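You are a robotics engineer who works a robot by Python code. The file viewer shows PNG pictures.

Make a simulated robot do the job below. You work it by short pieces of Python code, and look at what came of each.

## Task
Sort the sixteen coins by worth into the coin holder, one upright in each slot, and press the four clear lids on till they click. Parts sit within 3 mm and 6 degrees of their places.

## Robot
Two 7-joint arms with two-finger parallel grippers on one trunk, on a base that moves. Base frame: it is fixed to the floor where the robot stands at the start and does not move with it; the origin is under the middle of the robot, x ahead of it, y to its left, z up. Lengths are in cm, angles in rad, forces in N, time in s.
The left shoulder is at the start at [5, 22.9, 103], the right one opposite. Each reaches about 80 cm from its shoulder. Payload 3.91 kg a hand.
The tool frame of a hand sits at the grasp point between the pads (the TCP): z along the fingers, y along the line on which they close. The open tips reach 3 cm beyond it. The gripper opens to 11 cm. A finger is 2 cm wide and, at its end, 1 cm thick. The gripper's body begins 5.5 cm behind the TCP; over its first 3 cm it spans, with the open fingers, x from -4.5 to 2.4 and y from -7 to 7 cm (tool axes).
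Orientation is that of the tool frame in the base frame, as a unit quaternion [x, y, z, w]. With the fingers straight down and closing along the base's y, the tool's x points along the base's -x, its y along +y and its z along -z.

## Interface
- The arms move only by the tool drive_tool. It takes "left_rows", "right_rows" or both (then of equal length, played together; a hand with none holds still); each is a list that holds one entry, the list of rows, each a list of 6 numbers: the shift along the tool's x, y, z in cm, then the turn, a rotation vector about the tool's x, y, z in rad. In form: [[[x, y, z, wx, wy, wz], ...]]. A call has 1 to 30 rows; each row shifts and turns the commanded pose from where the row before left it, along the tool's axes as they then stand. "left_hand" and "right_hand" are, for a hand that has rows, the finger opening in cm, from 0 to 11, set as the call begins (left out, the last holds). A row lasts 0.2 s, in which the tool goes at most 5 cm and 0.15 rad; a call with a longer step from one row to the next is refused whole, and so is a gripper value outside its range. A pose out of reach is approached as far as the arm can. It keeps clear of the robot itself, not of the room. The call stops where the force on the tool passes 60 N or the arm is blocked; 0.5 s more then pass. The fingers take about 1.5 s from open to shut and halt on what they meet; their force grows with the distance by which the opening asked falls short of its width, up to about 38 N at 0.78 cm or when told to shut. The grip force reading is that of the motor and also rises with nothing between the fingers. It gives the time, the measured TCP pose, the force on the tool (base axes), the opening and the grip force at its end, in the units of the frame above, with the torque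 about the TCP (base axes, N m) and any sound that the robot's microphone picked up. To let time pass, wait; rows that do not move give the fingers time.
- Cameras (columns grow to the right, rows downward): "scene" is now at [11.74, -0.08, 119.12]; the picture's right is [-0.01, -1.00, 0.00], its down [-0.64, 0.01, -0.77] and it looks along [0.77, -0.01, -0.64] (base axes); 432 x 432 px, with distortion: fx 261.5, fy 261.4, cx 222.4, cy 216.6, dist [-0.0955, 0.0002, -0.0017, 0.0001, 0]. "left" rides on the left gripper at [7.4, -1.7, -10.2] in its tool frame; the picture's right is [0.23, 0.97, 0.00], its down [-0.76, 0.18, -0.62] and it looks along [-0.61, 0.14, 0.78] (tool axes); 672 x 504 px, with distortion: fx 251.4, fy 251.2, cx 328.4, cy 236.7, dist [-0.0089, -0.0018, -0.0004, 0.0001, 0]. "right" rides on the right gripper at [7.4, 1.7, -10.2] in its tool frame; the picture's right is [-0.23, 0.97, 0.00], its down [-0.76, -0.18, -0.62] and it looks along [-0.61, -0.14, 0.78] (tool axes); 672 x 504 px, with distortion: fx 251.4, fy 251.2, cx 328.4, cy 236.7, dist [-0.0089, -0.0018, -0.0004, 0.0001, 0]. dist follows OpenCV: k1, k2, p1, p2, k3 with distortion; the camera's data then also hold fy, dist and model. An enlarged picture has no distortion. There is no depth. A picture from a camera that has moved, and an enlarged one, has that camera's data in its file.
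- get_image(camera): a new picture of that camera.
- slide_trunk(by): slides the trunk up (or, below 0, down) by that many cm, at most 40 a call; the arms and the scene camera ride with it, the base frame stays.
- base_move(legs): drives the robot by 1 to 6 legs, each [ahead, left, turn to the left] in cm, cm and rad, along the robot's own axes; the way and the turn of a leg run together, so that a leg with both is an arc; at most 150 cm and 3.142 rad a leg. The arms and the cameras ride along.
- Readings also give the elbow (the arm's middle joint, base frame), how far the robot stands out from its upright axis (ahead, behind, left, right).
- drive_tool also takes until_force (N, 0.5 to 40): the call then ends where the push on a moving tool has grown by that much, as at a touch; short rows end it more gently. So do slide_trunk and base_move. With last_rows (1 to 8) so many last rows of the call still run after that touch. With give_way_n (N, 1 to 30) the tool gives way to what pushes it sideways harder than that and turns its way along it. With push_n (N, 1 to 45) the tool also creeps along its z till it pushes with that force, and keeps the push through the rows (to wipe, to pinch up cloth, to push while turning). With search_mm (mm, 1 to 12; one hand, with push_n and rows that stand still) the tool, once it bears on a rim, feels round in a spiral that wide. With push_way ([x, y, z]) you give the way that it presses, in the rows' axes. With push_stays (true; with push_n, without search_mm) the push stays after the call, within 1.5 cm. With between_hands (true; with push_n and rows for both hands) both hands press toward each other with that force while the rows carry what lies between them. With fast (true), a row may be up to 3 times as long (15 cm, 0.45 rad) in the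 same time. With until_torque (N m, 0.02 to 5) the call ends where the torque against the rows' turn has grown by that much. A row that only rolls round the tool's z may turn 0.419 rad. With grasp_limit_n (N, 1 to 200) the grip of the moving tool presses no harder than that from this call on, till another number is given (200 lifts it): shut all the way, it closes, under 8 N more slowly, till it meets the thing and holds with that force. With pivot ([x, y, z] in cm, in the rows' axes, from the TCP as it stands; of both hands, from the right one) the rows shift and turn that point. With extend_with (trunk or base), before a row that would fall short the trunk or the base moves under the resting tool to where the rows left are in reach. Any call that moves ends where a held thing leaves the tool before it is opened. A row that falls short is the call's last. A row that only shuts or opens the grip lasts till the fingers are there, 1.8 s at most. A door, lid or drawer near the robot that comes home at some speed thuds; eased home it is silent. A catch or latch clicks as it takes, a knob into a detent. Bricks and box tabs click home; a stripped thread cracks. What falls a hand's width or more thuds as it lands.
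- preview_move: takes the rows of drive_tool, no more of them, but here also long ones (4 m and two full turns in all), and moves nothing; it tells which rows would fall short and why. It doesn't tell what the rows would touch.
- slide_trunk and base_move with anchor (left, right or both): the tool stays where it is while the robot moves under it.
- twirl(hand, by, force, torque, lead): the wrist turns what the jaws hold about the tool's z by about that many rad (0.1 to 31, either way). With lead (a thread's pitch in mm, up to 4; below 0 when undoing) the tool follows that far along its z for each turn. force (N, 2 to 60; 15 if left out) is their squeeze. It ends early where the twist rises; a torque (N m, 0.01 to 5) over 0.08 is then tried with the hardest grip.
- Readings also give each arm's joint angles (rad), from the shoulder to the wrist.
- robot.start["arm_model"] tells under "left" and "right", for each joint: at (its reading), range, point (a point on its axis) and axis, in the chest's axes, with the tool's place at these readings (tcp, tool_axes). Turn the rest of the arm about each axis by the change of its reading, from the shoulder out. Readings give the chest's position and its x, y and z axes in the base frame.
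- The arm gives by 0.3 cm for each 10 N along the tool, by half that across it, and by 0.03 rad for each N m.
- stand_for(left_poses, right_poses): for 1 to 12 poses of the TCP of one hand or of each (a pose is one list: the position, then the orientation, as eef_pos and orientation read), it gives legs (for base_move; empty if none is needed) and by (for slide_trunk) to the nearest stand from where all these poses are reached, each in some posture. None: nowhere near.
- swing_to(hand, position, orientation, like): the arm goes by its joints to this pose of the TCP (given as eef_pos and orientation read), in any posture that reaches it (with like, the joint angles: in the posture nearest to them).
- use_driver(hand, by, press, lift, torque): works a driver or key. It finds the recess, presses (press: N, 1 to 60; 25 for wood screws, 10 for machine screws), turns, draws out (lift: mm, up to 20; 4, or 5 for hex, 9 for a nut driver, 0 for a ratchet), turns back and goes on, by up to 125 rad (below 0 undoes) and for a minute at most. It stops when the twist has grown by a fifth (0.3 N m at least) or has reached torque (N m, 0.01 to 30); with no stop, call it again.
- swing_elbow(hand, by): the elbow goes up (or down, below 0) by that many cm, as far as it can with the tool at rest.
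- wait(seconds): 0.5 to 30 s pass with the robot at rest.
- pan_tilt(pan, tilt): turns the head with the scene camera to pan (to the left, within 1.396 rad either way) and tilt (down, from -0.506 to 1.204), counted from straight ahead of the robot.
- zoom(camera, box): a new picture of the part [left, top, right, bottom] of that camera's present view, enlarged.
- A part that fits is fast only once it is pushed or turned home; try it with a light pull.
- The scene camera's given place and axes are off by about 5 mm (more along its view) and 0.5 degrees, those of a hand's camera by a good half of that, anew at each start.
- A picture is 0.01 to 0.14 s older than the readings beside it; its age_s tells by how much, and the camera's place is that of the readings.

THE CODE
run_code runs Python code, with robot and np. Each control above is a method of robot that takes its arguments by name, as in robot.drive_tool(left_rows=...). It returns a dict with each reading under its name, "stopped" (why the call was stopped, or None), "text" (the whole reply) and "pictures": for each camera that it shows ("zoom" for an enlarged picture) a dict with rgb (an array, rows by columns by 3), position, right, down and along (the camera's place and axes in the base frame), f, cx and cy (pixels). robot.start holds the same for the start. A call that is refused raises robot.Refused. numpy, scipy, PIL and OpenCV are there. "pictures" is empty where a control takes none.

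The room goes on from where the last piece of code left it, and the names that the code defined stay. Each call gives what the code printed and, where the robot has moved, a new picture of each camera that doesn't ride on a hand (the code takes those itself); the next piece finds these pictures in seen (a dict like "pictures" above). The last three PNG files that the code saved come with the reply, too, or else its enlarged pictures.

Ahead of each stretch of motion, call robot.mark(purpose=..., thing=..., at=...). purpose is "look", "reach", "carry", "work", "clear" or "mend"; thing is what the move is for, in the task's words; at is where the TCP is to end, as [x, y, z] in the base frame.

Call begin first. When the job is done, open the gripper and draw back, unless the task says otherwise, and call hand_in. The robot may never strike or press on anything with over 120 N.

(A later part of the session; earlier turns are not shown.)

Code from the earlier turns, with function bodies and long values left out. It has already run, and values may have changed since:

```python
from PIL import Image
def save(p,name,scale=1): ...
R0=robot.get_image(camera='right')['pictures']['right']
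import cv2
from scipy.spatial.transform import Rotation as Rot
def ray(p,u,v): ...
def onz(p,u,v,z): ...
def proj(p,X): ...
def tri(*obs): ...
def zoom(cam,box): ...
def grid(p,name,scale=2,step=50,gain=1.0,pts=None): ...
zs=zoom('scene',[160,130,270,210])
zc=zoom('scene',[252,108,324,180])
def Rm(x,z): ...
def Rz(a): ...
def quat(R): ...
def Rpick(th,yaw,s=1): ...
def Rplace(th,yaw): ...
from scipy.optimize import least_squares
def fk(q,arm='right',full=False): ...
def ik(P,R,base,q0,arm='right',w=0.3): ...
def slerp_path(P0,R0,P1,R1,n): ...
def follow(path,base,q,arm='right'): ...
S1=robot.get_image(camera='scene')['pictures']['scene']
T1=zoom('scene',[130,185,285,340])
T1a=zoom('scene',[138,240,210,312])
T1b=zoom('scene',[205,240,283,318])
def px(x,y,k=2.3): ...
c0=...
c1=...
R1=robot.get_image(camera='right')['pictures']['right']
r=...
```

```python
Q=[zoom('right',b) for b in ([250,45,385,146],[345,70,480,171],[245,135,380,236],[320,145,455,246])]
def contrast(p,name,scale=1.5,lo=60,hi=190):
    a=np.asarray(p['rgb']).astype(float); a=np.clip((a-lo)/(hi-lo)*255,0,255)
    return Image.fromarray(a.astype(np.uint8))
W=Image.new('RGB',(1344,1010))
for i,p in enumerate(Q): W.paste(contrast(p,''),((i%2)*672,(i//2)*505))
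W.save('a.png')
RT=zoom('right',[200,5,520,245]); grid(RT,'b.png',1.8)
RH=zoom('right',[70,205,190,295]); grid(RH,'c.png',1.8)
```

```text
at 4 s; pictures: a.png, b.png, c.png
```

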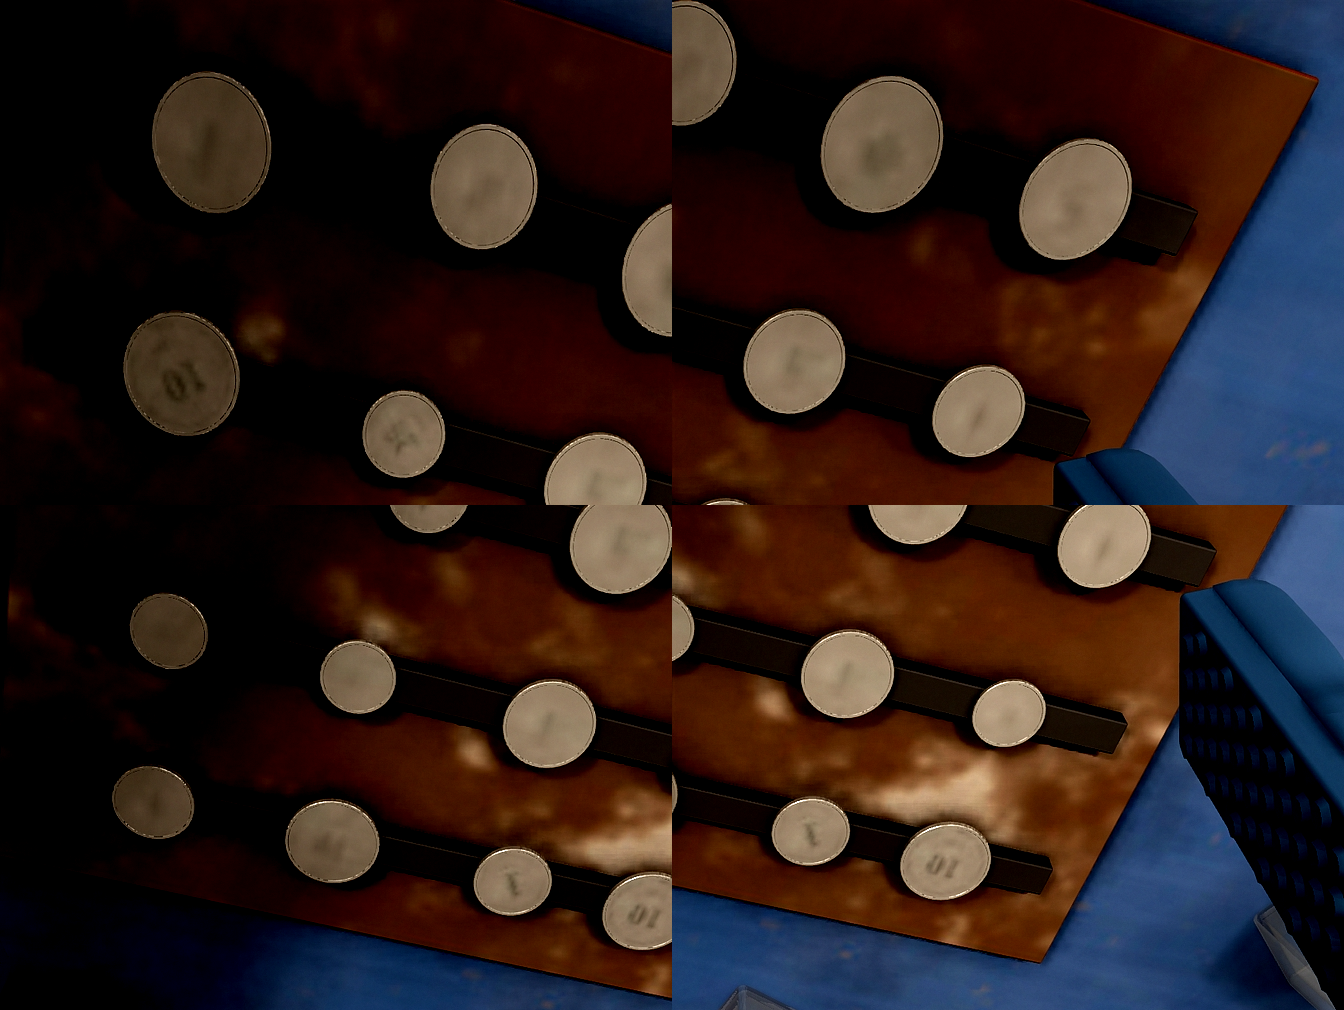

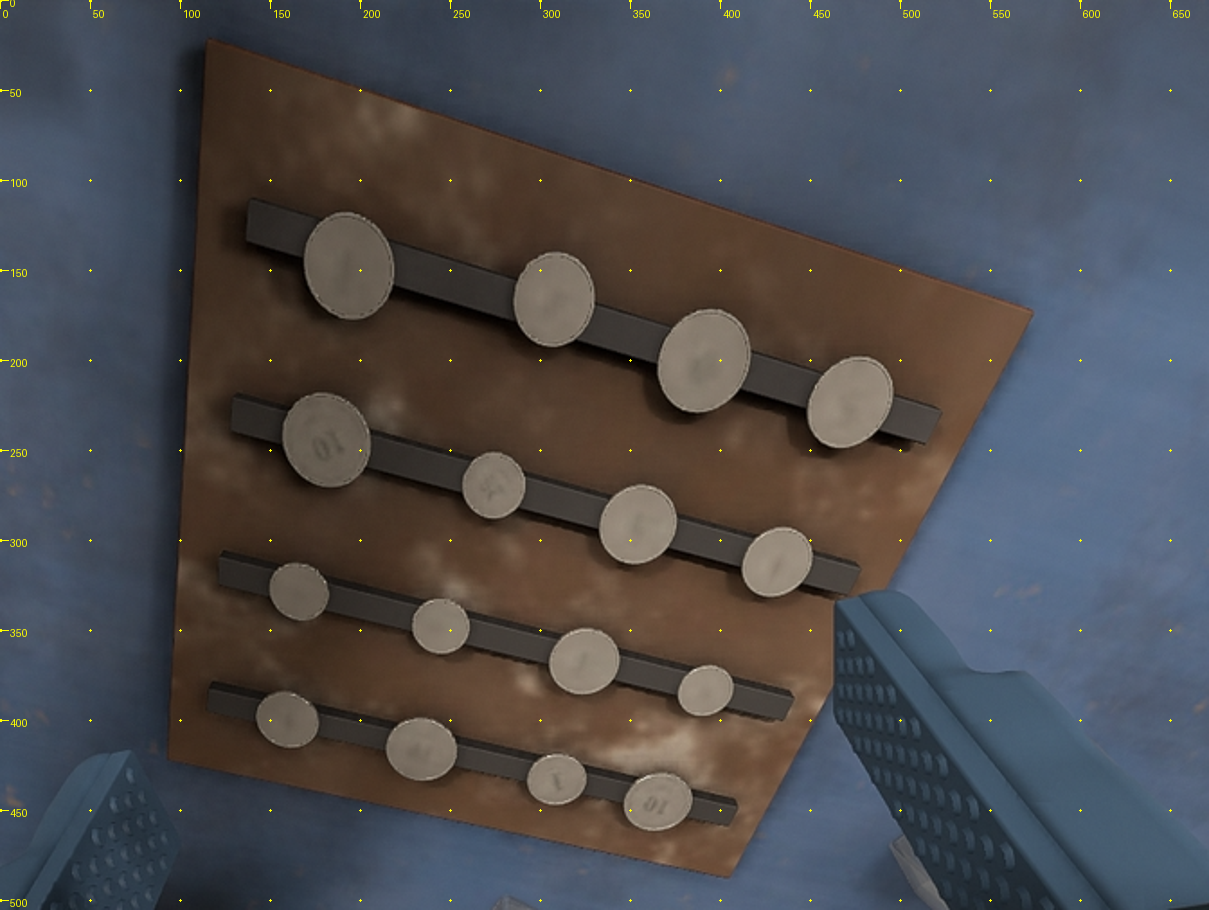

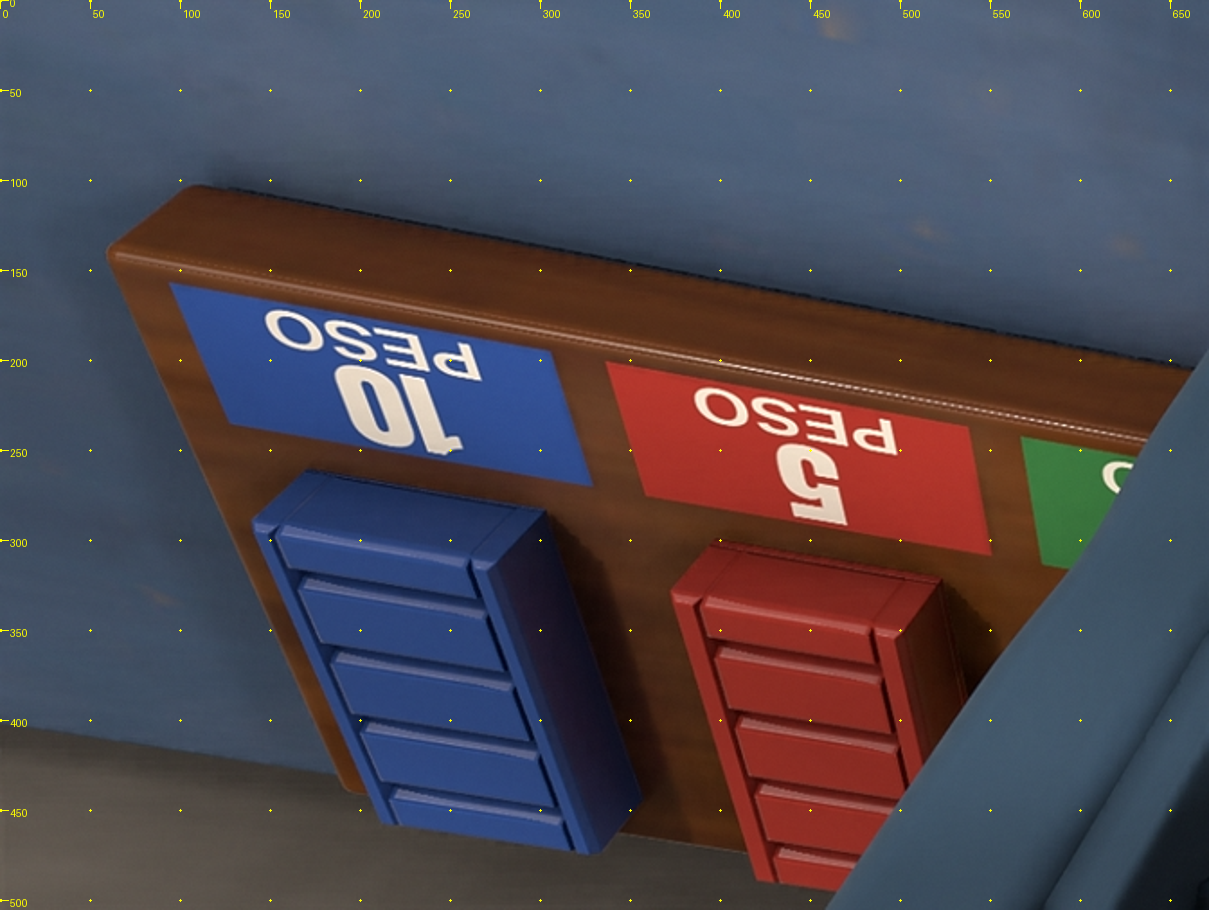

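```python
from scipy.ndimage import map_coordinates, gaussian_filter
def fitcircle(p,c,z,r0=1.2,it=3,rr=0.35):
    g=gaussian_filter(np.asarray(p['rgb']).astype(float)[...,2],0.7)
    c=np.array(c[:2],float);r=r0
    an=np.linspace(0,2*np.pi,72,endpoint=False)
    for k in range(it):
        rs=np.linspace(r-rr,r+rr,61);pts=[]
        for a in an:
            P=np.c_[c[0]+rs*np.cos(a),c[1]+rs*np.sin(a),np.full(len(rs),z)]
            uv=proj(p,P)
            if uv.min()<0 or uv[:,0].max()>g.shape[1]-1 or uv[:,1].max()>g.shape[0]-1: continue
            v=map_coordinates(g,[uv[:,1],uv[:,0]],order=1);d=-np.gradient(v)
            pts.append(P[np.argmax(d),:2])
        pts=np.array(pts)
        if len(pts)<60: return None
        s=least_squares(lambda x:np.linalg.norm(pts-x[:2],axis=1)-x[2],np.r_[c,r],loss='soft_l1',f_scale=0.02)
        c=s.x[:2];r=s.x[2];rr=max(rr*0.6,0.15)
    return c,2*r,np.std(s.fun)
rt=[[(850,402),(704,360),(555,299),(349,265)],[(777,562),(638,524),(494,485),(326,439)],[(706,691),(584,661),(441,626),(299,591)],[(658,801),(557,780),(422,748),(288,719)]]
t1=[[(225,612),(395,604),(566,610),(771,583)],[(247,470),(411,465),(573,461),(750,454)],[(280,350),(425,345),(587,341),(739,336)],[(294,245),(416,241),(571,237),(718,232)]]
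ZC=80.0
coins={}
for i in range(4):
    for j in range(4):
        c=onz(RT,*px(*rt[i][j],1.8),ZC)
        f=[x for x in (fitcircle(q,c,ZC) for q in Q) if x]
        f2=fitcircle(T1,onz(T1,*px(*t1[i][j]),ZC),ZC)
        X,e=tri((RT,*px(*rt[i][j],1.8)),(T1,*px(*t1[i][j])))
        coins[i,j]=dict(c=f[0][0],d=f[0][1],cs=f2[0],ds=f2[1])
        print(i,j,f[0][0],'%.3f'%f[0][1],'%.3f'%f[0][2],'| scene',f2[0],'%.3f'%f2[1],'| tri',X,np.round(e,2))
```

```text
0 0 [73.8  10.28] 2.627 0.008 | scene [74.07  9.73] 2.593 | tri [73.55  9.74 80.87] [0.16 0.16]
0 1 [73.26  5.38] 2.833 0.006 | scene [73.55  4.98] 2.785 | tri [73.03  5.04 80.82] [0.11 0.11]
0 2 [72.22  0.51] 2.412 0.006 | scene [72.56  0.22] 2.386 | tri [72.07  0.36 80.78] [0.08 0.08]
0 3 [72.16 -5.58] 2.632 0.007 | scene [72.52 -5.72] 2.607 | tri [72.01 -5.53 80.73] [0. 0.]
1 0 [79.03  9.61] 2.417 0.010 | scene [79.11  9.08] 2.381 | tri [78.67  9.14 80.7 ] [0.17 0.17]
1 1 [78.37  4.48] 2.628 0.008 | scene [78.5  4.1] 2.589 | tri [78.08  4.22 80.59] [0.11 0.11]
1 2 [77.71 -0.58] 2.099 0.008 | scene [77.86 -0.82] 2.073 | tri [77.51 -0.69 80.46] [0.06 0.06]
1 3 [77.01 -6.14] 2.847 0.011 | scene [77.24 -6.25] 2.799 | tri [76.78 -6.1  80.57] [0.01 0.01]
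2 0 [84.17  8.47] 2.105 0.007 | scene [84.06  7.99] 2.072 | tri [83.83  8.13 80.4 ] [0.2 0.2]
2 1 [83.58  3.63] 2.629 0.011 | scene [83.54  3.28] 2.603 | tri [83.29  3.39 80.31] [0.13 0.13]
2 2 [82.85 -1.85] 2.101 0.007 | scene [82.83 -2.05] 2.082 | tri [82.71 -1.95 80.15] [0.07 0.07]
2 3 [82.19 -7.01] 2.100 0.009 | scene [82.24 -7.08] 2.080 | tri [82.05 -7.01 80.17] [0. 0.]
3 0 [89.42  7.89] 2.845 0.021 | scene [89.12  7.4 ] 2.805 | tri [88.99  7.56 80.27] [0.2 0.2]
3 1 [88.85  3.51] 2.421 0.008 | scene [88.61  3.16] 2.391 | tri [88.66  3.3  80.08] [0.18 0.18]
3 2 [88.14 -2.11] 2.847 0.012 | scene [87.96 -2.31] 2.804 | tri [87.97 -2.22 80.01] [0.08 0.08]
3 3 [87.46 -7.44] 2.419 0.014 | scene [87.34 -7.51] 2.391 | tri [87.37 -7.48 79.97] [0.03 0.03]
at 4 s; pictures: none, as the robot has not moved
```

```python
VAL={(0,0):5,(0,1):10,(0,2):1,(0,3):5,(1,0):1,(1,1):5,(1,2):25,(1,3):10,(2,0):25,(2,1):5,(2,2):25,(2,3):25,(3,0):10,(3,1):1,(3,2):10,(3,3):1}
DIA={25:2.0,1:2.3,5:2.5,10:2.7}; THK={25:0.165,1:0.205,5:0.22,10:0.205}
for n,(x,y) in dict(b1=(253,520),b2=(490,565),b3=(600,852),b4=(385,822),r1=(672,595),r2=(895,630)).items(): print(n,onz(RH,*px(x,y,1.8),83.0))
yaw=-0.13; th=np.radians(20)
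for cz in (103,108,113):
    base=(34.8,4.1,0.3558,cz); print(cz)
    for P in [(72,-5.5,81),(73.6,10,81),(88.5,7.5,81),(86.7,-7,81)]:
        R=Rpick(th,yaw);q,e=ik(np.array(P)-2.8*R[:,2],R,base,np.array([1.16,1.04,-1.29,2.03,1.44,-1.08,-0.19]));print('pick',P,q,round(e,2),fk(q,full=True)[2][3][2]+cz)
    for P in [(101,-14,84),(106,-15,84),(98,-33,84),(103,-34,84)]:
        R=Rplace(th,yaw);q,e=ik(np.array(P)-2.8*R[:,2],R,base,np.array([1.12,1.3,-1.36,1.75,0.36,-0.89,-1.75]));print('place',P,q,round(e,2),fk(q,full=True)[2][3][2]+cz)
```

```text
b1 [100.83 -36.21  83.  ]
b2 [101.42 -32.77  83.  ]
b3 [108.94 -33.67  83.  ]
b4 [108.54 -37.25  83.  ]
r1 [101.78 -30.02  83.  ]
r2 [102.18 -26.56  83.  ]
103
pick (72, -5.5, 81) [ 1.19  1.43 -1.25  2.47  1.52 -1.23 -0.05] 0.01 101.29949914516486
pick (73.6, 10, 81) [ 1.42  0.8  -1.47  2.2   1.38 -1.3   0.32] 0.0 99.84333739754281
pick (88.5, 7.5, 81) [ 1.41  0.81 -1.4   1.71  1.54 -1.3  -0.21] 0.0 99.69201745404526
pick (86.7, -7, 81) [ 1.29  1.25 -1.28  1.92  1.64 -1.3  -0.45] 0.0 100.28819813539548
place (101, -14, 84) [ 1.01  1.2  -1.31  2.04  0.02 -1.29 -1.51] 0.0 96.45853273506101
place (106, -15, 84) [ 1.05  1.15 -1.31  1.84  0.06 -1.15 -1.57] 0.0 96.30833575946077
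place (98, -33, 84) [ 0.96  1.75 -1.44  2.03 -0.11 -0.75 -1.25] 0.0 105.2099907873396
place (103, -34, 84) [ 0.96  1.63 -1.37  1.83 -0.02 -0.66 -1.36] 0.0 103.32675136396028
108
pick (72, -5.5, 81) [ 1.04  1.41 -1.3   2.44  1.34 -1.12 -0.05] 0.01 104.97511698223398
pick (73.6, 10, 81) [ 1.26  0.79 -1.46  2.18  1.22 -1.27  0.3 ] 0.0 101.09470550395163
pick (88.5, 7.5, 81) [ 1.29  0.8  -1.39  1.69  1.45 -1.23 -0.23] 0.0 101.87792534662891
pick (86.7, -7, 81) [ 1.15  1.23 -1.28  1.9   1.56 -1.2  -0.47] 0.0 103.61920653017505
place (101, -14, 84) [ 0.89  1.15 -1.32  1.96 -0.1  -1.25 -1.43] 0.0 99.30507429545926
place (106, -15, 84) [ 0.95  1.1  -1.31  1.77 -0.06 -1.11 -1.47] 0.0 99.21855695662572
place (98, -33, 84) [ 0.83  1.66 -1.46  1.95 -0.3  -0.78 -1.06] 0.0 108.72756680523904
place (103, -34, 84) [ 0.85  1.56 -1.39  1.76 -0.22 -0.67 -1.16] 0.0 106.74820222732626
113
pick (72, -5.5, 81) [ 0.9   1.37 -1.35  2.38  1.18 -1.02 -0.05] 0.01 108.23334233925402
pick (73.6, 10, 81) [ 1.1   0.78 -1.45  2.13  1.09 -1.22  0.26] 0.0 102.54848029476724
pick (88.5, 7.5, 81) [ 1.17  0.78 -1.38  1.64  1.37 -1.16 -0.26] 0.0 104.19868677021782
pick (86.7, -7, 81) [ 1.04  1.2  -1.3   1.85  1.5  -1.09 -0.5 ] 0.0 106.87100232359295
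place (101, -14, 84) [ 0.79  1.09 -1.32  1.85 -0.22 -1.2  -1.34] 0.0 101.98294943035621
place (106, -15, 84) [ 0.85  1.04 -1.32  1.67 -0.17 -1.06 -1.38] 0.0 101.9587400961798
place (98, -33, 84) [ 0.7   1.56 -1.45  1.85 -0.44 -0.82 -0.92] 0.0 111.37319934829047
place (103, -34, 84) [ 0.73  1.47 -1.38  1.66 -0.38 -0.69 -0.99] 0.0 109.41851240722983
at 4 s; pictures: none, as the robot has not moved
```

```python
def pose(r,arm='right'):
    return np.array(r[arm+'_eef_pos'],float),Rot.from_quat(r[arm+'_orientation']).as_matrix()
print(r['right_eef_pos'],r['right_orientation'])
r1=r
G=np.array([-0.5,0,2.8])
Rp=Rpick(th,yaw)
P=np.array([88.0,-2.1,90.0])-Rp@G
robot.mark(purpose='reach',thing='10 peso coin',at=P.tolist())
r=robot.swing_to(hand='right',position=P.tolist(),orientation=quat(Rp),like=[1.33,1.1,-1.3,1.85,1.6,-1.4,-0.4])
print(r['text']);print(P,quat(Rp))
r2=r
V2=robot.get_image(camera='right')['pictures']['right'];grid(V2,'a.png',1.5)
```

```text
Traceback (most recent call last):
  File "code14", line 4, in <module>
    print(r['right_eef_pos'],r['right_orientation'])
          ~^^^^^^^^^^^^^^^^^
IndexError: only integers, slices (`:`), ellipsis (`...`), numpy.newaxis (`None`) and integer or boolean arrays are valid indices
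at 4 s; pictures: none, as the robot has not moved
```

```python
def pose(r,arm='right'):
    return np.array(r[arm+'_eef_pos'],float),Rot.from_quat(r[arm+'_orientation']).as_matrix()
G=np.array([-0.5,0,2.8])
Rp=Rpick(th,yaw)
P=np.array([88.0,-2.1,90.0])-Rp@G
robot.mark(purpose='reach',thing='10 peso coin',at=P.tolist())
RD=robot.swing_to(hand='right',position=P.tolist(),orientation=quat(Rp),like=[1.33,1.1,-1.3,1.85,1.6,-1.4,-0.4])
print(RD['text']);print(P,np.array(quat(Rp)).round(4).tolist())
print(RD['right_eef_pos'],RD['right_orientation'])
RD2=RD
gi=robot.get_image(camera='right');print(gi.keys())
V2=gi['pictures']['right'];grid(V2,'a.png',1.5)
print({k:(np.asarray(v).tolist()) for k,v in V2.items() if k!='rgb'})
```

```text
t: 9.0
left_eef_pos: [72.87, 36.51, 103.99]
left_orientation: [-0.176, 0.984, -0.001, 0.0]
left_force: [-0.6, 0.3, 0.7]
left_moment: [0.0, 0.02, 0.01]
left_finger_gap: 11.0
left_grasp_force: 0.1
left_joint angles: [1.81, 0.595, -1.267, 1.52, 1.766, -2.011, 1.0]
left_elbow: [50.24, 51.25, 109.99]
right_eef_pos: [87.87, -3.36, 92.47]
right_orientation: [-0.65, 0.741, 0.114, 0.129]
right_force: [0.8, 0.3, 0.8]
right_moment: [-0.01, -0.01, -0.05]
right_finger_gap: 10.98
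right_grasp_force: 0.1
right_joint angles: [1.459, 1.072, -1.189, 1.819, 1.703, -1.531, -0.332]
right_elbow: [72.01, -34.56, 101.61]
trunk travel left (down, up): [-25.0, 25.3]
robot x, y, heading: [34.97, 3.97, 0.351]
stands out: [53.8, 29.5, 45.8, 56.1]
chest position: [34.82, 4.19, 102.97]
chest axes: [[0.9374, 0.3484, -0.0001], [-0.3484, 0.9374, -0.0001], [0.0, 0.0001, 1.0]]
head pan, tilt: [-0.52, 0.719]
[87.81 -3.52 92.46] [-0.6497, 0.7401, 0.1146, 0.1305]
[87.87, -3.36, 92.47] [-0.65, 0.741, 0.114, 0.129]
dict_keys(['stopped', 'text', 'taken', 'pictures'])
{'position': [84.62, -13.55, 99.69], 'right': [-0.9375, 0.3395, 0.0766], 'down': [0.2419, 0.4771, 0.8449], 'along': [0.2504, 0.8106, -0.5294], 'f': 251.4, 'cx': 328.4, 'cy': 236.7, 'fy': 251.2, 'dist': [-0.0089, -0.0018, -0.0004, 0.0001, 0.0], 'model': 'radial', 'age_s': 0.1}
at 9 s; pictures: scene, a.png
```

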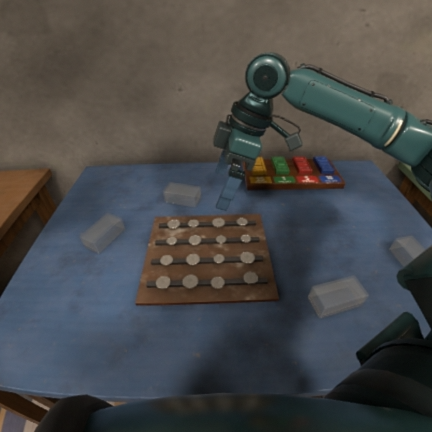

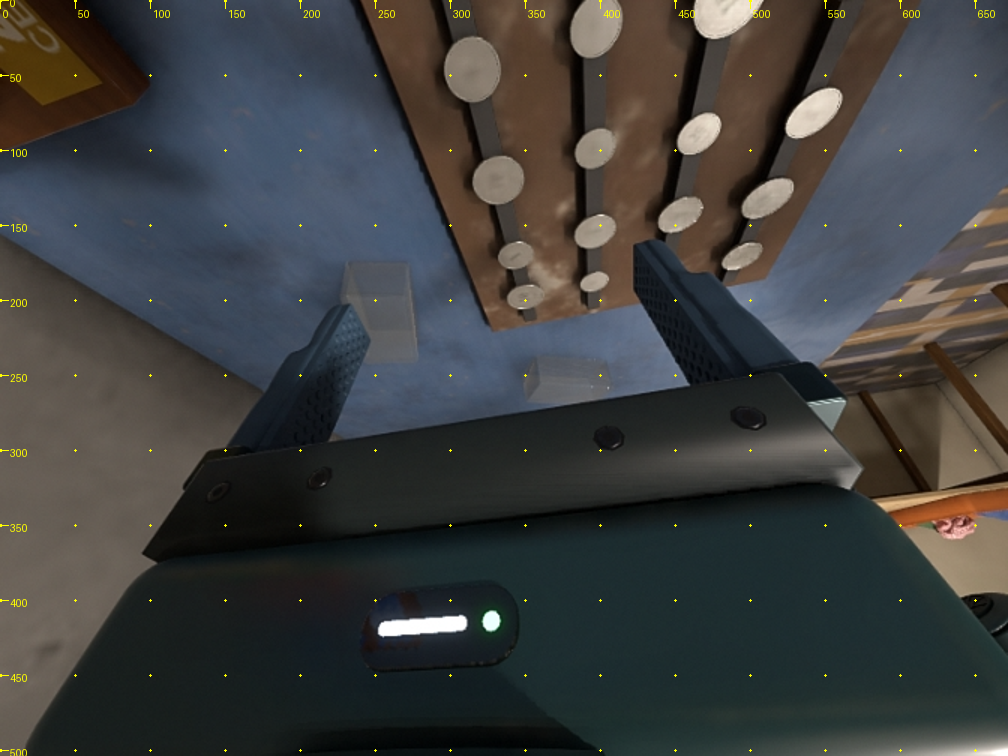

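```python
def zoom_at(cam,p,X,w=112):
    u,v=proj(p,X)[0]; H,Wd=p['rgb'].shape[:2]; h=w*H/Wd
    l=np.clip(u-w/2,0,Wd-w);t=np.clip(v-h/2,0,H-h)
    return zoom(cam,[l,t,l+w,t+h])
def corr(p,d):
    # d: camera-frame translation (cm) and rotation vector
    C=np.array([p['right'],p['down'],p['along']],float).T
    U,_,Vt=np.linalg.svd(C);C=U@Vt
    C2=C@Rot.from_rotvec(d[3:6]).as_matrix()
    q=dict(p);q['position']=np.asarray(p['position'],float)+C@d[:3];q['right'],q['down'],q['along']=C2.T
    return q
def rays(p,uv):
    K=np.array([[p['f'],0,p['cx']],[0,p.get('fy',p['f']),p['cy']],[0,0,1.]])
    d=np.asarray(p.get('dist',np.zeros(5)),float)
    xy=cv2.undistortPoints(np.asarray(uv,float).reshape(-1,1,2),K,d)[:,0]
    return np.c_[xy,np.ones(len(xy))]@np.array([p['right'],p['down'],p['along']],float)
def onzs(p,uv,z):
    r=rays(p,uv);o=np.asarray(p['position'],float);return o+r*((z-o[2])/r[:,2])[:,None]
def coin_edges(p,c,z,r,t,rr=0.5,it=4,ch=2):
    g=gaussian_filter(np.asarray(p['rgb']).astype(float)[...,ch],0.8)
    c=np.array(c[:2],float);an=np.linspace(0,2*np.pi,72,endpoint=False)
    for k in range(it):
        rs=np.linspace(r-rr,r+rr,101);pts=[];uvs=[];near=[]
        for a in an:
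            dv=np.array([np.cos(a),np.sin(a)]);nr=dv@(np.asarray(p['position'])[:2]-c-r*dv)>0
            P=np.c_[c[0]+rs*dv[0],c[1]+rs*dv[1],np.full(len(rs),z-(t*0.85 if nr else t*0.15))]
            uv=proj(p,P)
            if uv.min()<0 or uv[:,0].max()>g.shape[1]-1 or uv[:,1].max()>g.shape[0]-1: continue
            v=map_coordinates(g,[uv[:,1],uv[:,0]],order=1)
            if k<it-1: m=np.argmax(-np.gradient(v))
            else:
                d=-np.gradient(v);pk=[i for i in range(1,100) if d[i]>=d[i-1] and d[i]>=d[i+1] and d[i]>0.4*d.max()]
                m=pk[-1] if pk else np.argmax(d)
            pts.append(P[m,:2]);uvs.append(uv[m]);near.append(nr)
        pts=np.array(pts)
        if len(pts)<55: return None
        s=least_squares(lambda x:np.linalg.norm(pts-x[:2],axis=1)-x[2],np.r_[c,r],loss='soft_l1',f_scale=0.02)
        c=s.x[:2];r=s.x[2];rr=max(rr*0.6,0.2)
    return dict(p=p,uv=np.array(uvs),near=np.array(near),c=c,d=2*r,sd=np.median(np.abs(s.fun)))
OBS=[]
v2={(3,3):(472,69),(3,2):(498,180),(3,1):(516,255),(3,0):(525,297),(2,2):(595,148),(2,1):(595,231),(2,0):(594,281),(1,2):(699,133),(1,1):(681,215),(0,2):(814,112),(0,1):(768,198),(0,0):(742,256)}
for key,uv in v2.items():
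    X=onz(V2,*px(*uv,1.5),81.0)
    zz=zoom_at('right',V2,X)
    e=coin_edges(zz,X,81.0,DIA[VAL[key]]/2*1.02,THK[VAL[key]])
    if e: OBS.append((1,key,e));print(key,e['c'],'%.3f'%(e['d']/DIA[VAL[key]]),'%.3f'%e['sd'])
    if key==(3,2): grid(zz,'a.png',1.5)
for key in coins:
    for q_ in Q:
        e=coin_edges(q_,coins[key]['c'],80.0,coins[key]['d']/2,THK[VAL[key]],rr=0.25)
        if e: OBS.append((0,key,e));break
F11a=zoom('right',[400,140,512,224]);F11b=zoom('right',[170,185,282,269])
grid(F11a,'b.png',1.5,gain=2);grid(F11b,'c.png',1.5,gain=2)
```

```text
(3, 3) [86.5  -6.66] 1.037 0.004
(3, 2) [87.17 -1.37] 1.028 0.013
(3, 1) [87.87  4.19] 1.011 0.020
(3, 0) [88.43  8.53] 1.009 0.020
(2, 2) [81.96 -1.16] 1.017 0.010
(2, 1) [82.63  4.33] 1.013 0.021
(2, 0) [83.26  9.04] 1.007 0.016
(1, 2) [76.86  0.12] 1.001 0.011
(1, 1) [77.48  5.17] 1.011 0.021
(0, 2) [71.36  1.23] 0.994 0.022
(0, 1) [72.39  6.05] 1.002 0.023
(0, 0) [72.92 10.92] 0.992 0.028
at 9 s; pictures: a.png, b.png, c.png
```

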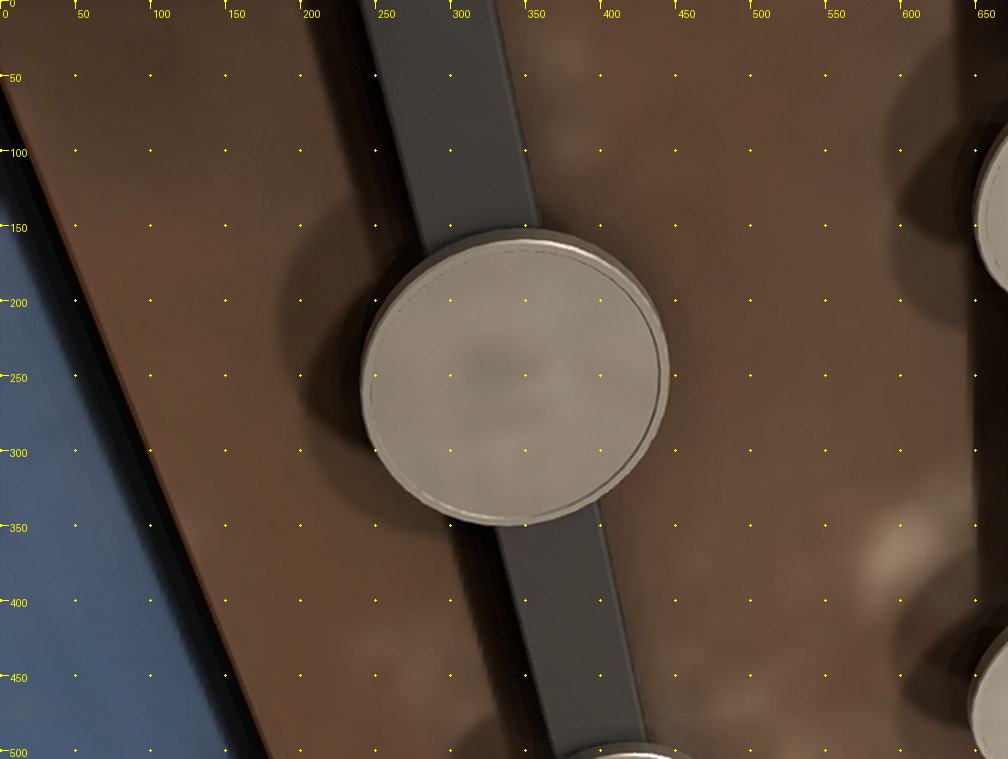

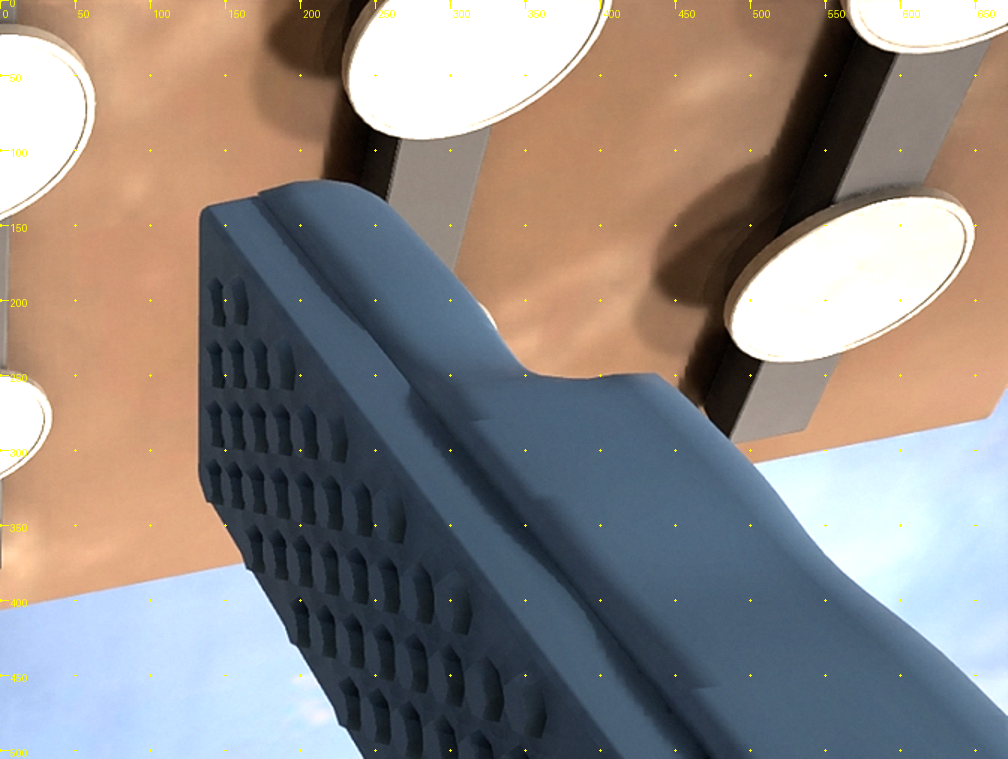

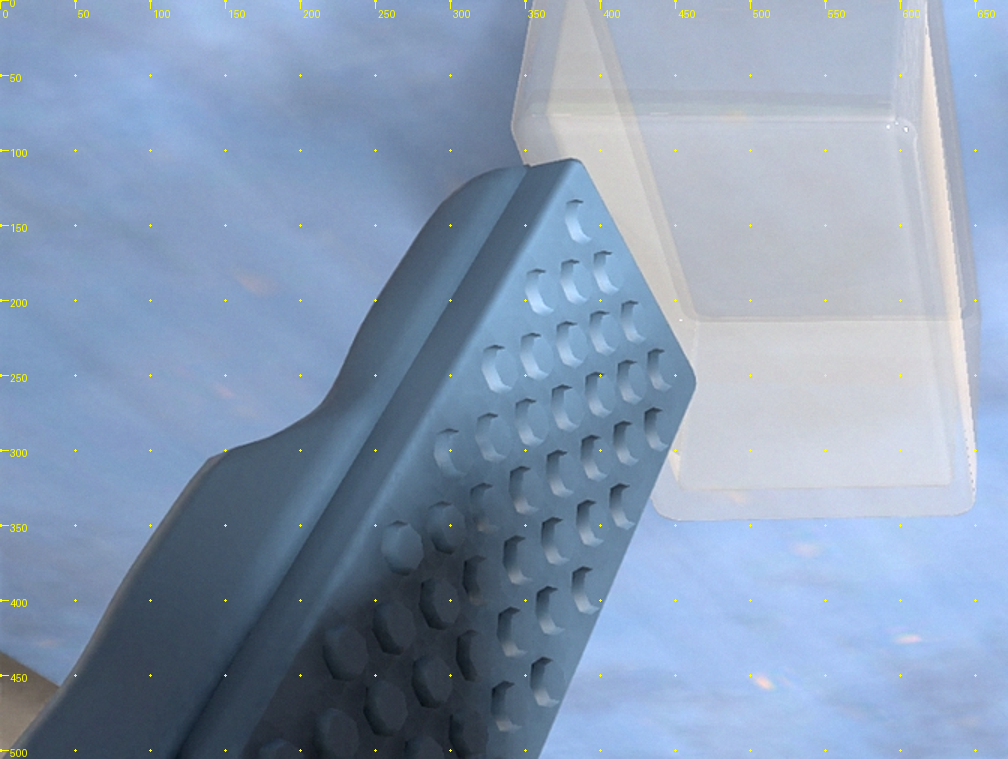

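```python
CM=np.array([[-0.2275,0.9738,0],[-0.7614,-0.1779,-0.6234],[-0.6071,-0.1418,0.7819]]).T
U,_,Vt=np.linalg.svd(CM);CM=U@Vt
CP=np.array([7.4,1.73,-10.2])
def camR(p):
    C=np.array([p['right'],p['down'],p['along']],float).T;U,_,Vt=np.linalg.svd(C);return U@Vt
def toolpose(p):
    R=camR(p)@CM.T;return np.asarray(p['position'],float)-R@CP,R
def intool(p):
    q=dict(p);q['position']=CP.copy();q['right'],q['down'],q['along']=CM.T;return q
for p,rd in ((R0,robot.start),(V2,RD2)):
    Pt,Rt=toolpose(p);Pr,Rr=pose(rd);print(Pt,Pr,(Rot.from_matrix(Rt@Rr.T).as_rotvec()*1000).round(1))
def fkw(rd,arm='right'):
    p,T=fk(np.array(rd[arm+'_joint angles']),arm);C=np.array(rd['chest axes']).T
    return np.array(rd['chest position'])+C@p,C@T
print(fkw(RD2)[0])
FOBS=[(intool(F11a),px(200,207,1.5),(1,5.49)),(intool(F11a),px(199,484,1.5),(-1,5.49)),(intool(F11b),px(579,155,1.5),(1,-5.49)),(intool(F11b),px(698,379,1.5),(-1,-5.49))]
for p,uv,(sx,y) in FOBS: print(uv,proj(p,[sx,y,3.0])[0])
keys=sorted(coins)
def BA(verbose=True,usef=True):
    nv=max(o[0] for o in OBS)+1
    def unpack(x): return x[:6],x[6],x[7],x[8:10],x[10:42].reshape(16,2),x[42:].reshape(nv,6)
    def f(x):
        d,zr,sc,fg,cs,dv=unpack(x);res=[d[:3]/0.3,d[3:]/0.005,(fg-[1,3])/0.06,[(sc-1)/0.05],(dv[:,:3]/0.05).ravel(),(dv[:,3:]/0.001).ravel()]
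        for v,key,e in OBS:
            p=corr(e['p'],d+dv[v]);t=THK[VAL[key]];z=zr+np.where(e['near'],0.15*t,0.85*t)
            X=onzs(p,e['uv'],z)
            rr=np.linalg.norm(X[:,:2]-cs[keys.index(key)],axis=1)-sc*DIA[VAL[key]]/2
            rr=0.02*np.sign(rr)*np.sqrt(2*(np.sqrt(1+(rr/0.02)**2)-1))
            res.append(rr/0.06)
        if usef:
          for p,uv,(sx,y) in FOBS:
            res.append((proj(corr(p,d),[sx*fg[0],y,fg[1]])[0]-uv)/3)
        return np.concatenate(res)
    x0=np.r_[np.zeros(6),81,1,1,3,np.array([coins[k]['c'] for k in keys]).ravel(),np.zeros(nv*6)]
    s=least_squares(f,x0,x_scale='jac');sd=np.sqrt(np.diag(np.linalg.inv(s.jac.T@s.jac)))
    d,zr,sc,fg,cs,dv=unpack(s.x)
    if verbose:
        print('d',d[:3].round(3).tolist(),(d[3:]*1000).round(1),'sd',sd[:3].round(3).tolist(),(sd[3:6]*1000).round(1));print('rail z %.3f +- %.3f scale %.4f'%(zr,sd[6],sc),fg,'cost',s.cost)
        print((dv*[10,10,10,1000,1000,1000]).round(2));print(cs.reshape(4,8))
    return d,zr,sc,fg,cs
BA(usef=False)
DC,ZR,SC,FG,CS=BA()
```

```text
[ 36.87 -19.4  102.31] [ 36.99 -19.25 102.31] [-0.3 -0.2  0.3]
[87.7  -3.44 92.61] [87.87 -3.36 92.47] [ 0.2 -1.9 -0.8]
[87.87 -3.45 92.55]
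(132.83333333333334, 137.5) [133.39 140.07]
(132.16666666666666, 322.1666666666667) [133.45 328.64]
(385.5, 102.83333333333333) [399.99 106.69]
(464.8333333333333, 252.16666666666666) [481.98 260.55]
d [0.045, -0.014, -0.039] [-3.9  2.2 -1.4] sd [0.133, 0.267, 0.241] [1.3 3.3 2.7]
rail z 81.887 +- 0.374 scale 0.9732 [1. 3.] cost 128.69965965053981
[[ 0.11 -0.32  0.25  0.47  0.29 -0.1 ]
 [-0.1   0.31 -0.26 -0.63 -0.2   0.04]]
[[73.49  9.63 72.99  5.03 72.04  0.45 71.99 -5.26]
 [78.4   9.02 77.8   4.2  77.21 -0.55 76.55 -5.77]
 [83.26  7.98 82.68  3.42 82.05 -1.74 81.42 -6.58]
 [88.18  7.45 87.66  3.32 87.   -1.96 86.37 -6.98]]
d [0.026, -0.023, 0.172] [-3.9  4.4 -3. ] sd [0.038, 0.044, 0.058] [1.3 2.2 1.7]
rail z 81.877 +- 0.105 scale 0.9677 [0.96 2.99] cost 129.6725427385225
[[ 0.27 -0.33  0.36  0.48  0.45 -0.19]
 [-0.11  0.3  -0.45 -0.61 -0.2   0.16]]
[[73.56  9.62 73.08  5.04 72.14  0.48 72.11 -5.19]
 [78.45  9.03 77.86  4.23 77.28 -0.5  76.64 -5.69]
 [83.28  8.01 82.72  3.46 82.1  -1.66 81.49 -6.48]
 [88.17  7.49 87.66  3.38 87.02 -1.87 86.41 -6.86]]
at 9 s; pictures: none, as the robot has not moved
```

```python
CMD={'right':[P.copy(),Rp.copy()]}
LOG=[]
def mkrows(P0,R0,poses):
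    rows=[]
    for P1,R1 in poses:
        rows.append(np.r_[R0.T@(P1-P0),Rot.from_matrix(R0.T@R1).as_rotvec()].tolist());P0,R0=P1,R1
    return rows
def line(P0,R0,P1,R1,step=3.0,rstep=0.12,g=None,nmin=2,ease=True):
    g=G if g is None else g
    rv=Rot.from_matrix(R0.T@R1).as_rotvec();A=P0+R0@g;B=P1+R1@g
    n=max(nmin,int(np.ceil(max(np.linalg.norm(B-A)/step,np.linalg.norm(rv)/rstep))))
    if ease and n>2:
        w=np.r_[0.5,np.ones(n-1),0.45]
    else: w=np.ones(n)
    out=[]
    for s in np.cumsum(w)/w.sum():
        R=R0@Rot.from_rotvec(rv*s).as_matrix();out.append((A+(B-A)*s-R@g,R))
    return out
def drive(poses,arm='right',hand=None,hold=0,show=True,**kw):
    global RD
    P0,R0=CMD[arm]
    rows=mkrows(P0,R0,poses)+[[0.]*6]*hold
    a={arm+'_rows':[rows]}
    if hand is not None: a[arm+'_hand']=float(hand)
    RD=robot.drive_tool(**a,**kw)
    if poses: CMD[arm]=[poses[-1][0].copy(),poses[-1][1].copy()]
    Pm,Rm_=pose(RD,arm);Pf,Rf=fkw(RD,arm)
    LOG.append((arm,CMD[arm][0].copy(),CMD[arm][1].copy(),RD))
    if show:
        print('t',RD['t'],'stop',RD['stopped'],'| pos',Pm,'err',Pm-CMD[arm][0],'fkerr',Pf-CMD[arm][0],'rot',(Rot.from_matrix(Rm_@CMD[arm][1].T).as_rotvec()*1000).round(0),'F',RD[arm+'_force'],'gap',RD[arm+'_finger_gap'],RD[arm+'_grasp_force'])
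        extra=[l for l in RD['text'].split('\n') if not l.startswith(('t:','left_','right_','trunk travel','robot x','stands out','chest','head pan'))]
        if extra: print('  ',extra)
    return RD
def gpose(X,R,g=None): return np.array(X,float)-R@(G if g is None else g),R
def cam(arm='right'): return robot.get_image(camera=arm)['pictures'][arm]
tgt=gpose([87.02,-1.87,84.2],Rp)
robot.mark(purpose='reach',thing='10 peso coin',at=tgt[0].tolist())
drive(line(*CMD['right'],*tgt,step=1.2),hand=3.6)
V3=cam();print(toolpose(V3)[0]-CMD['right'][0])
Z3=zoom_at('right',V3,[87.02,-1.87,83],w=150);grid(Z3,'a.png',1.8);grid(V3,'b.png',1.5)
print(RD['pictures'].keys())
```

```text
t 10.7 stop None | pos [86.95 -3.43 86.64] err [ 0.12 -0.14 -0.02] fkerr [ 0.19 -0.11  0.03] rot [-5.  0. -1.] F [-0.9, 0.2, 0.5] gap 3.57 0.1
   ["right joints allow a turn about the tool's z of: [3.316, -2.618]"]
[ 0.04 -0.07 -0.02]
dict_keys([])
at 11 s; pictures: scene, a.png, b.png
```

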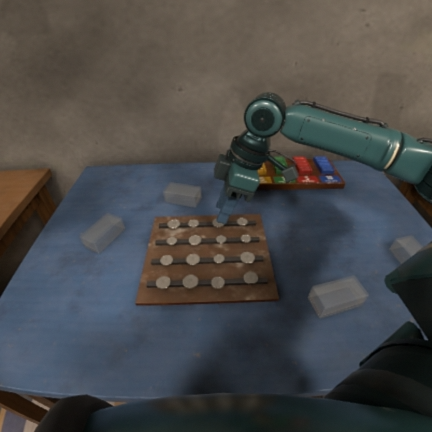

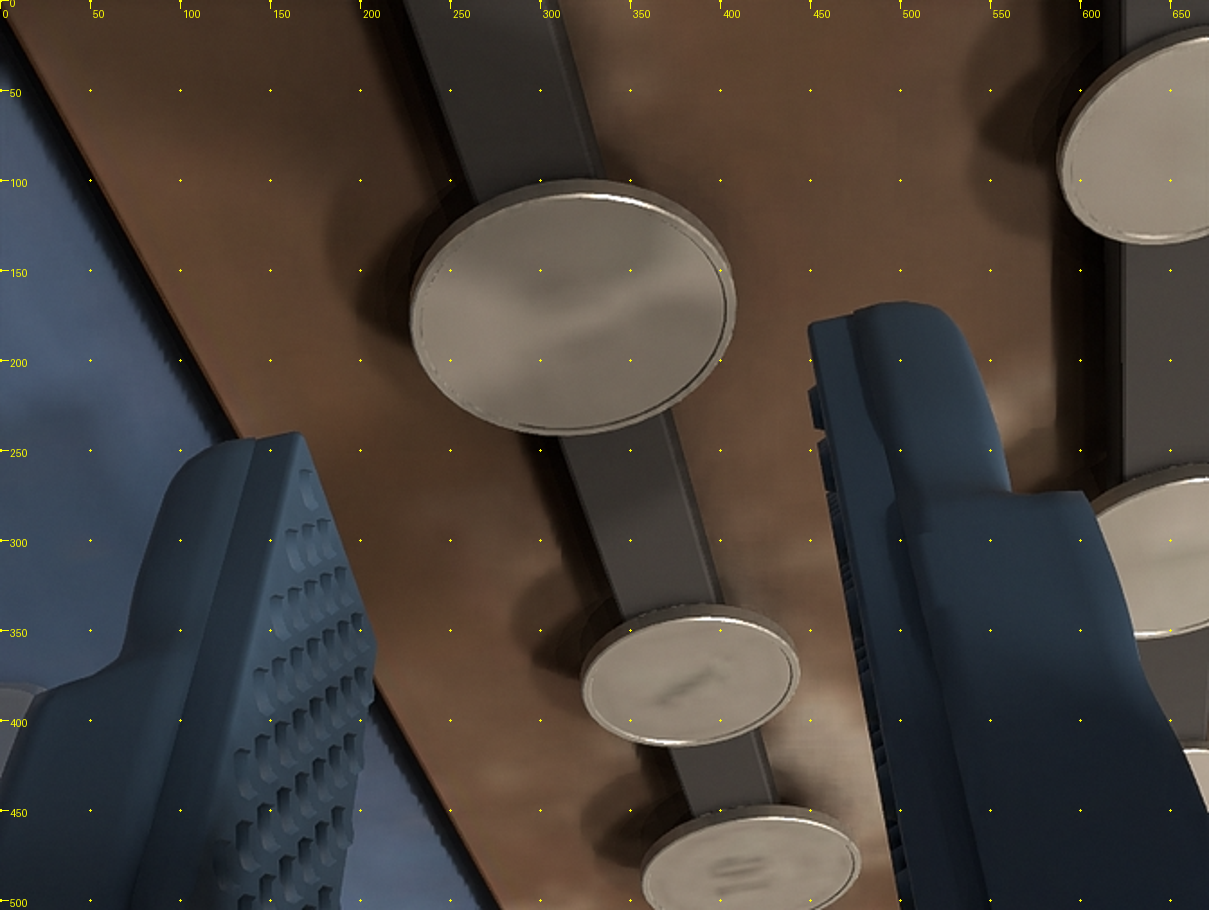

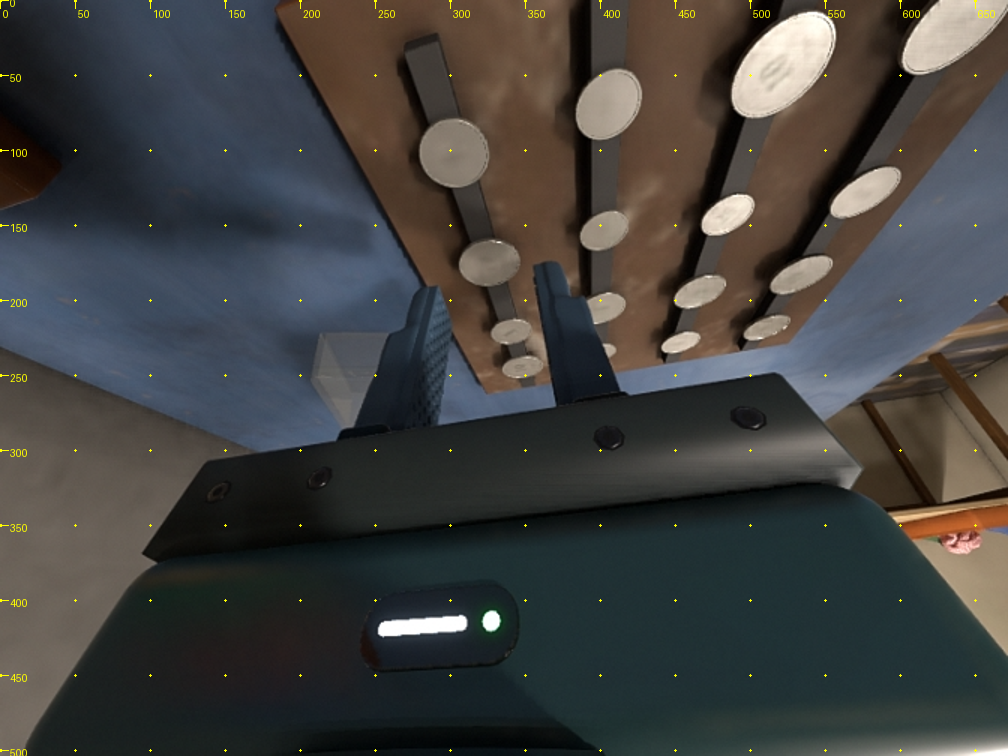

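```python
from PIL import ImageDraw
def circ(c,z,r,n=48): 
    a=np.linspace(0,2*np.pi,n,endpoint=False);return np.c_[c[0]+r*np.cos(a),c[1]+r*np.sin(a),np.full(n,z)]
def overlay(p,name,sets,scale=2,gain=1.0,crop=None):
    a=np.clip(np.asarray(p['rgb']).astype(float)*gain,0,255).astype(np.uint8)
    im=Image.fromarray(a).resize((int(a.shape[1]*scale),int(a.shape[0]*scale)),Image.BICUBIC);d=ImageDraw.Draw(im)
    for pts,col in sets:
        pts=np.atleast_2d(np.asarray(pts,float));uv=proj(p,pts) if pts.shape[1]==3 else pts
        for x,y in uv:
            X,Y=(x+.5)*scale,(y+.5)*scale;d.ellipse([X-1.3,Y-1.3,X+1.3,Y+1.3],fill=col)
    if crop: im=im.crop([c*scale for c in crop])
    if name: im.save(name)
    return im
def coin_edges(p,c,z,r,t,rr=0.4,it=4):
    # top-face boundary (bright against darker), all on the plane of the top
    g=gaussian_filter(np.asarray(p['rgb']).astype(float)[...,2],0.8)
    c=np.array(c[:2],float);an=np.linspace(0,2*np.pi,72,endpoint=False)
    for k in range(it):
        rs=np.linspace(r-rr,r+rr,101);pts=[];uvs=[];near=[]
        for a in an:
            dv=np.array([np.cos(a),np.sin(a)]);w=np.asarray(p['position'])[:2]-c-r*dv;nr=dv@w/abs(p['position'][2]-z)>0.05
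            P=np.c_[c[0]+rs*dv[0],c[1]+rs*dv[1],np.full(len(rs),z-0.1*t)]
            uv=proj(p,P)
            if uv.min()<0 or uv[:,0].max()>g.shape[1]-1 or uv[:,1].max()>g.shape[0]-1: continue
            v=map_coordinates(g,[uv[:,1],uv[:,0]],order=1);d=-np.gradient(v)
            m=np.argmax(d)
            if not nr:
                pk=[i for i in range(1,100) if d[i]>=d[i-1] and d[i]>=d[i+1] and d[i]>0.6*d.max()]
                if pk: m=pk[-1]
            pts.append(P[m,:2]);uvs.append(uv[m]);near.append(nr)
        pts=np.array(pts);near=np.array(near)
        if len(pts)<55: return None
        s=least_squares(lambda x:(np.linalg.norm(pts-x[:2],axis=1)-x[2])*np.where(near,0.3,1),np.r_[c,r],loss='cauchy',f_scale=0.015)
        c=s.x[:2];r=s.x[2];rr=max(rr*0.6,0.12)
    return dict(p=p,uv=np.array(uvs),near=near,c=c,d=2*r,sd=np.median(np.abs(s.fun[~near])))
Z3s={}
for key in [(3,3),(3,2),(3,1),(3,0),(2,3),(2,2),(1,3),(1,2),(1,1),(1,0),(0,2),(0,1),(0,0)]:
    Z3s[key]=zoom_at('right',V3,np.r_[CS[keys.index(key)],82.0],w=130 if key==(1,3) else 112)
old=[(v,key,e['p']) for v,key,e in OBS if v<2]+[(2,k_,p_) for k_,p_ in Z3s.items()]
OBS=[]
for v,key,p_ in old:
    e=coin_edges(corr(p_,DC),CS[keys.index(key)],82.07,DIA[VAL[key]]/2*0.98,THK[VAL[key]])
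    if e:
        e['p']=p_;OBS.append((v,key,e));print(v,key,e['c']-CS[keys.index(key)],'%.3f %.3f'%(e['d']/DIA[VAL[key]],e['sd']))
e=[o for o in OBS if o[0]==2 and o[1]==(3,2)][0][2]
overlay(corr(e['p'],DC),'a.png',[(e['uv'],'red'),(circ(e['c'],82.05,e['d']/2),'lime'),(circ(e['c'],81.88,e['d']/2),'cyan')],scale=3,crop=(150,100,520,400),gain=1.3)
```

```text
1 (3, 3) [-0.01 -0.01] 0.974 0.002
1 (3, 2) [-0.03 -0.04] 0.975 0.002
1 (3, 1) [-0.05 -0.06] 0.974 0.005
1 (3, 0) [-0.05 -0.08] 0.973 0.005
1 (2, 2) [ 0.01 -0.07] 0.964 0.003
1 (2, 1) [-0.01 -0.05] 0.973 0.003
1 (2, 0) [-0.02 -0.14] 0.972 0.004
1 (1, 2) [ 0.05 -0.08] 0.960 0.003
1 (1, 1) [ 0.01 -0.06] 0.975 0.005
1 (0, 2) [ 0.05 -0.06] 0.963 0.004
1 (0, 1) [ 0.04 -0.08] 0.971 0.006
1 (0, 0) [ 0.02 -0.09] 0.976 0.005
0 (0, 0) [ 0.04 -0.04] 0.982 0.003
0 (0, 1) [ 0.03 -0.04] 0.979 0.003
0 (0, 2) [ 0.03 -0.03] 0.979 0.003
0 (0, 3) [ 0.03 -0.04] 0.982 0.004
0 (1, 0) [ 0.04 -0.03] 0.981 0.004
0 (1, 1) [ 0.03 -0.03] 0.982 0.005
0 (1, 2) [ 0.02 -0.04] 0.977 0.005
0 (1, 3) [ 0.02 -0.04] 0.982 0.003
0 (2, 0) [ 0.01 -0.05] 0.985 0.004
0 (2, 1) [ 0.05 -0.03] 0.983 0.006
0 (2, 2) [ 0.01 -0.03] 0.978 0.005
0 (2, 3) [ 0.01 -0.03] 0.981 0.003
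0 (3, 0) [ 0.05 -0.04] 0.986 0.006
0 (3, 1) [ 0.04 -0.04] 0.984 0.007
0 (3, 2) [ 0.04 -0.04] 0.983 0.009
0 (3, 3) [ 0.03 -0.04] 0.982 0.005
2 (3, 3) [-0.04 -0.24] 0.945 0.002
2 (3, 2) [-0.06 -0.39] 0.948 0.003
2 (3, 1) [-0.14  0.05] 1.194 0.038
2 (3, 0) [-0.02  0.16] 1.230 0.037
2 (2, 3) [ 0.16 -0.29] 0.938 0.002
2 (2, 2) [ 0.11 -0.44] 0.942 0.004
2 (1, 3) [ 0.31 -0.29] 0.936 0.003
2 (1, 2) [-0.3  0.2] 1.331 0.050
2 (1, 1) [0.08 0.13] 1.160 0.061
2 (1, 0) [-0.04 -0.07] 1.140 0.044
2 (0, 2) [-0.08  0.29] 1.203 0.038
2 (0, 1) [-0.02  0.14] 1.323 0.049
2 (0, 0) [-0.09  0.02] 1.262 0.038
at 11 s; pictures: a.png
```

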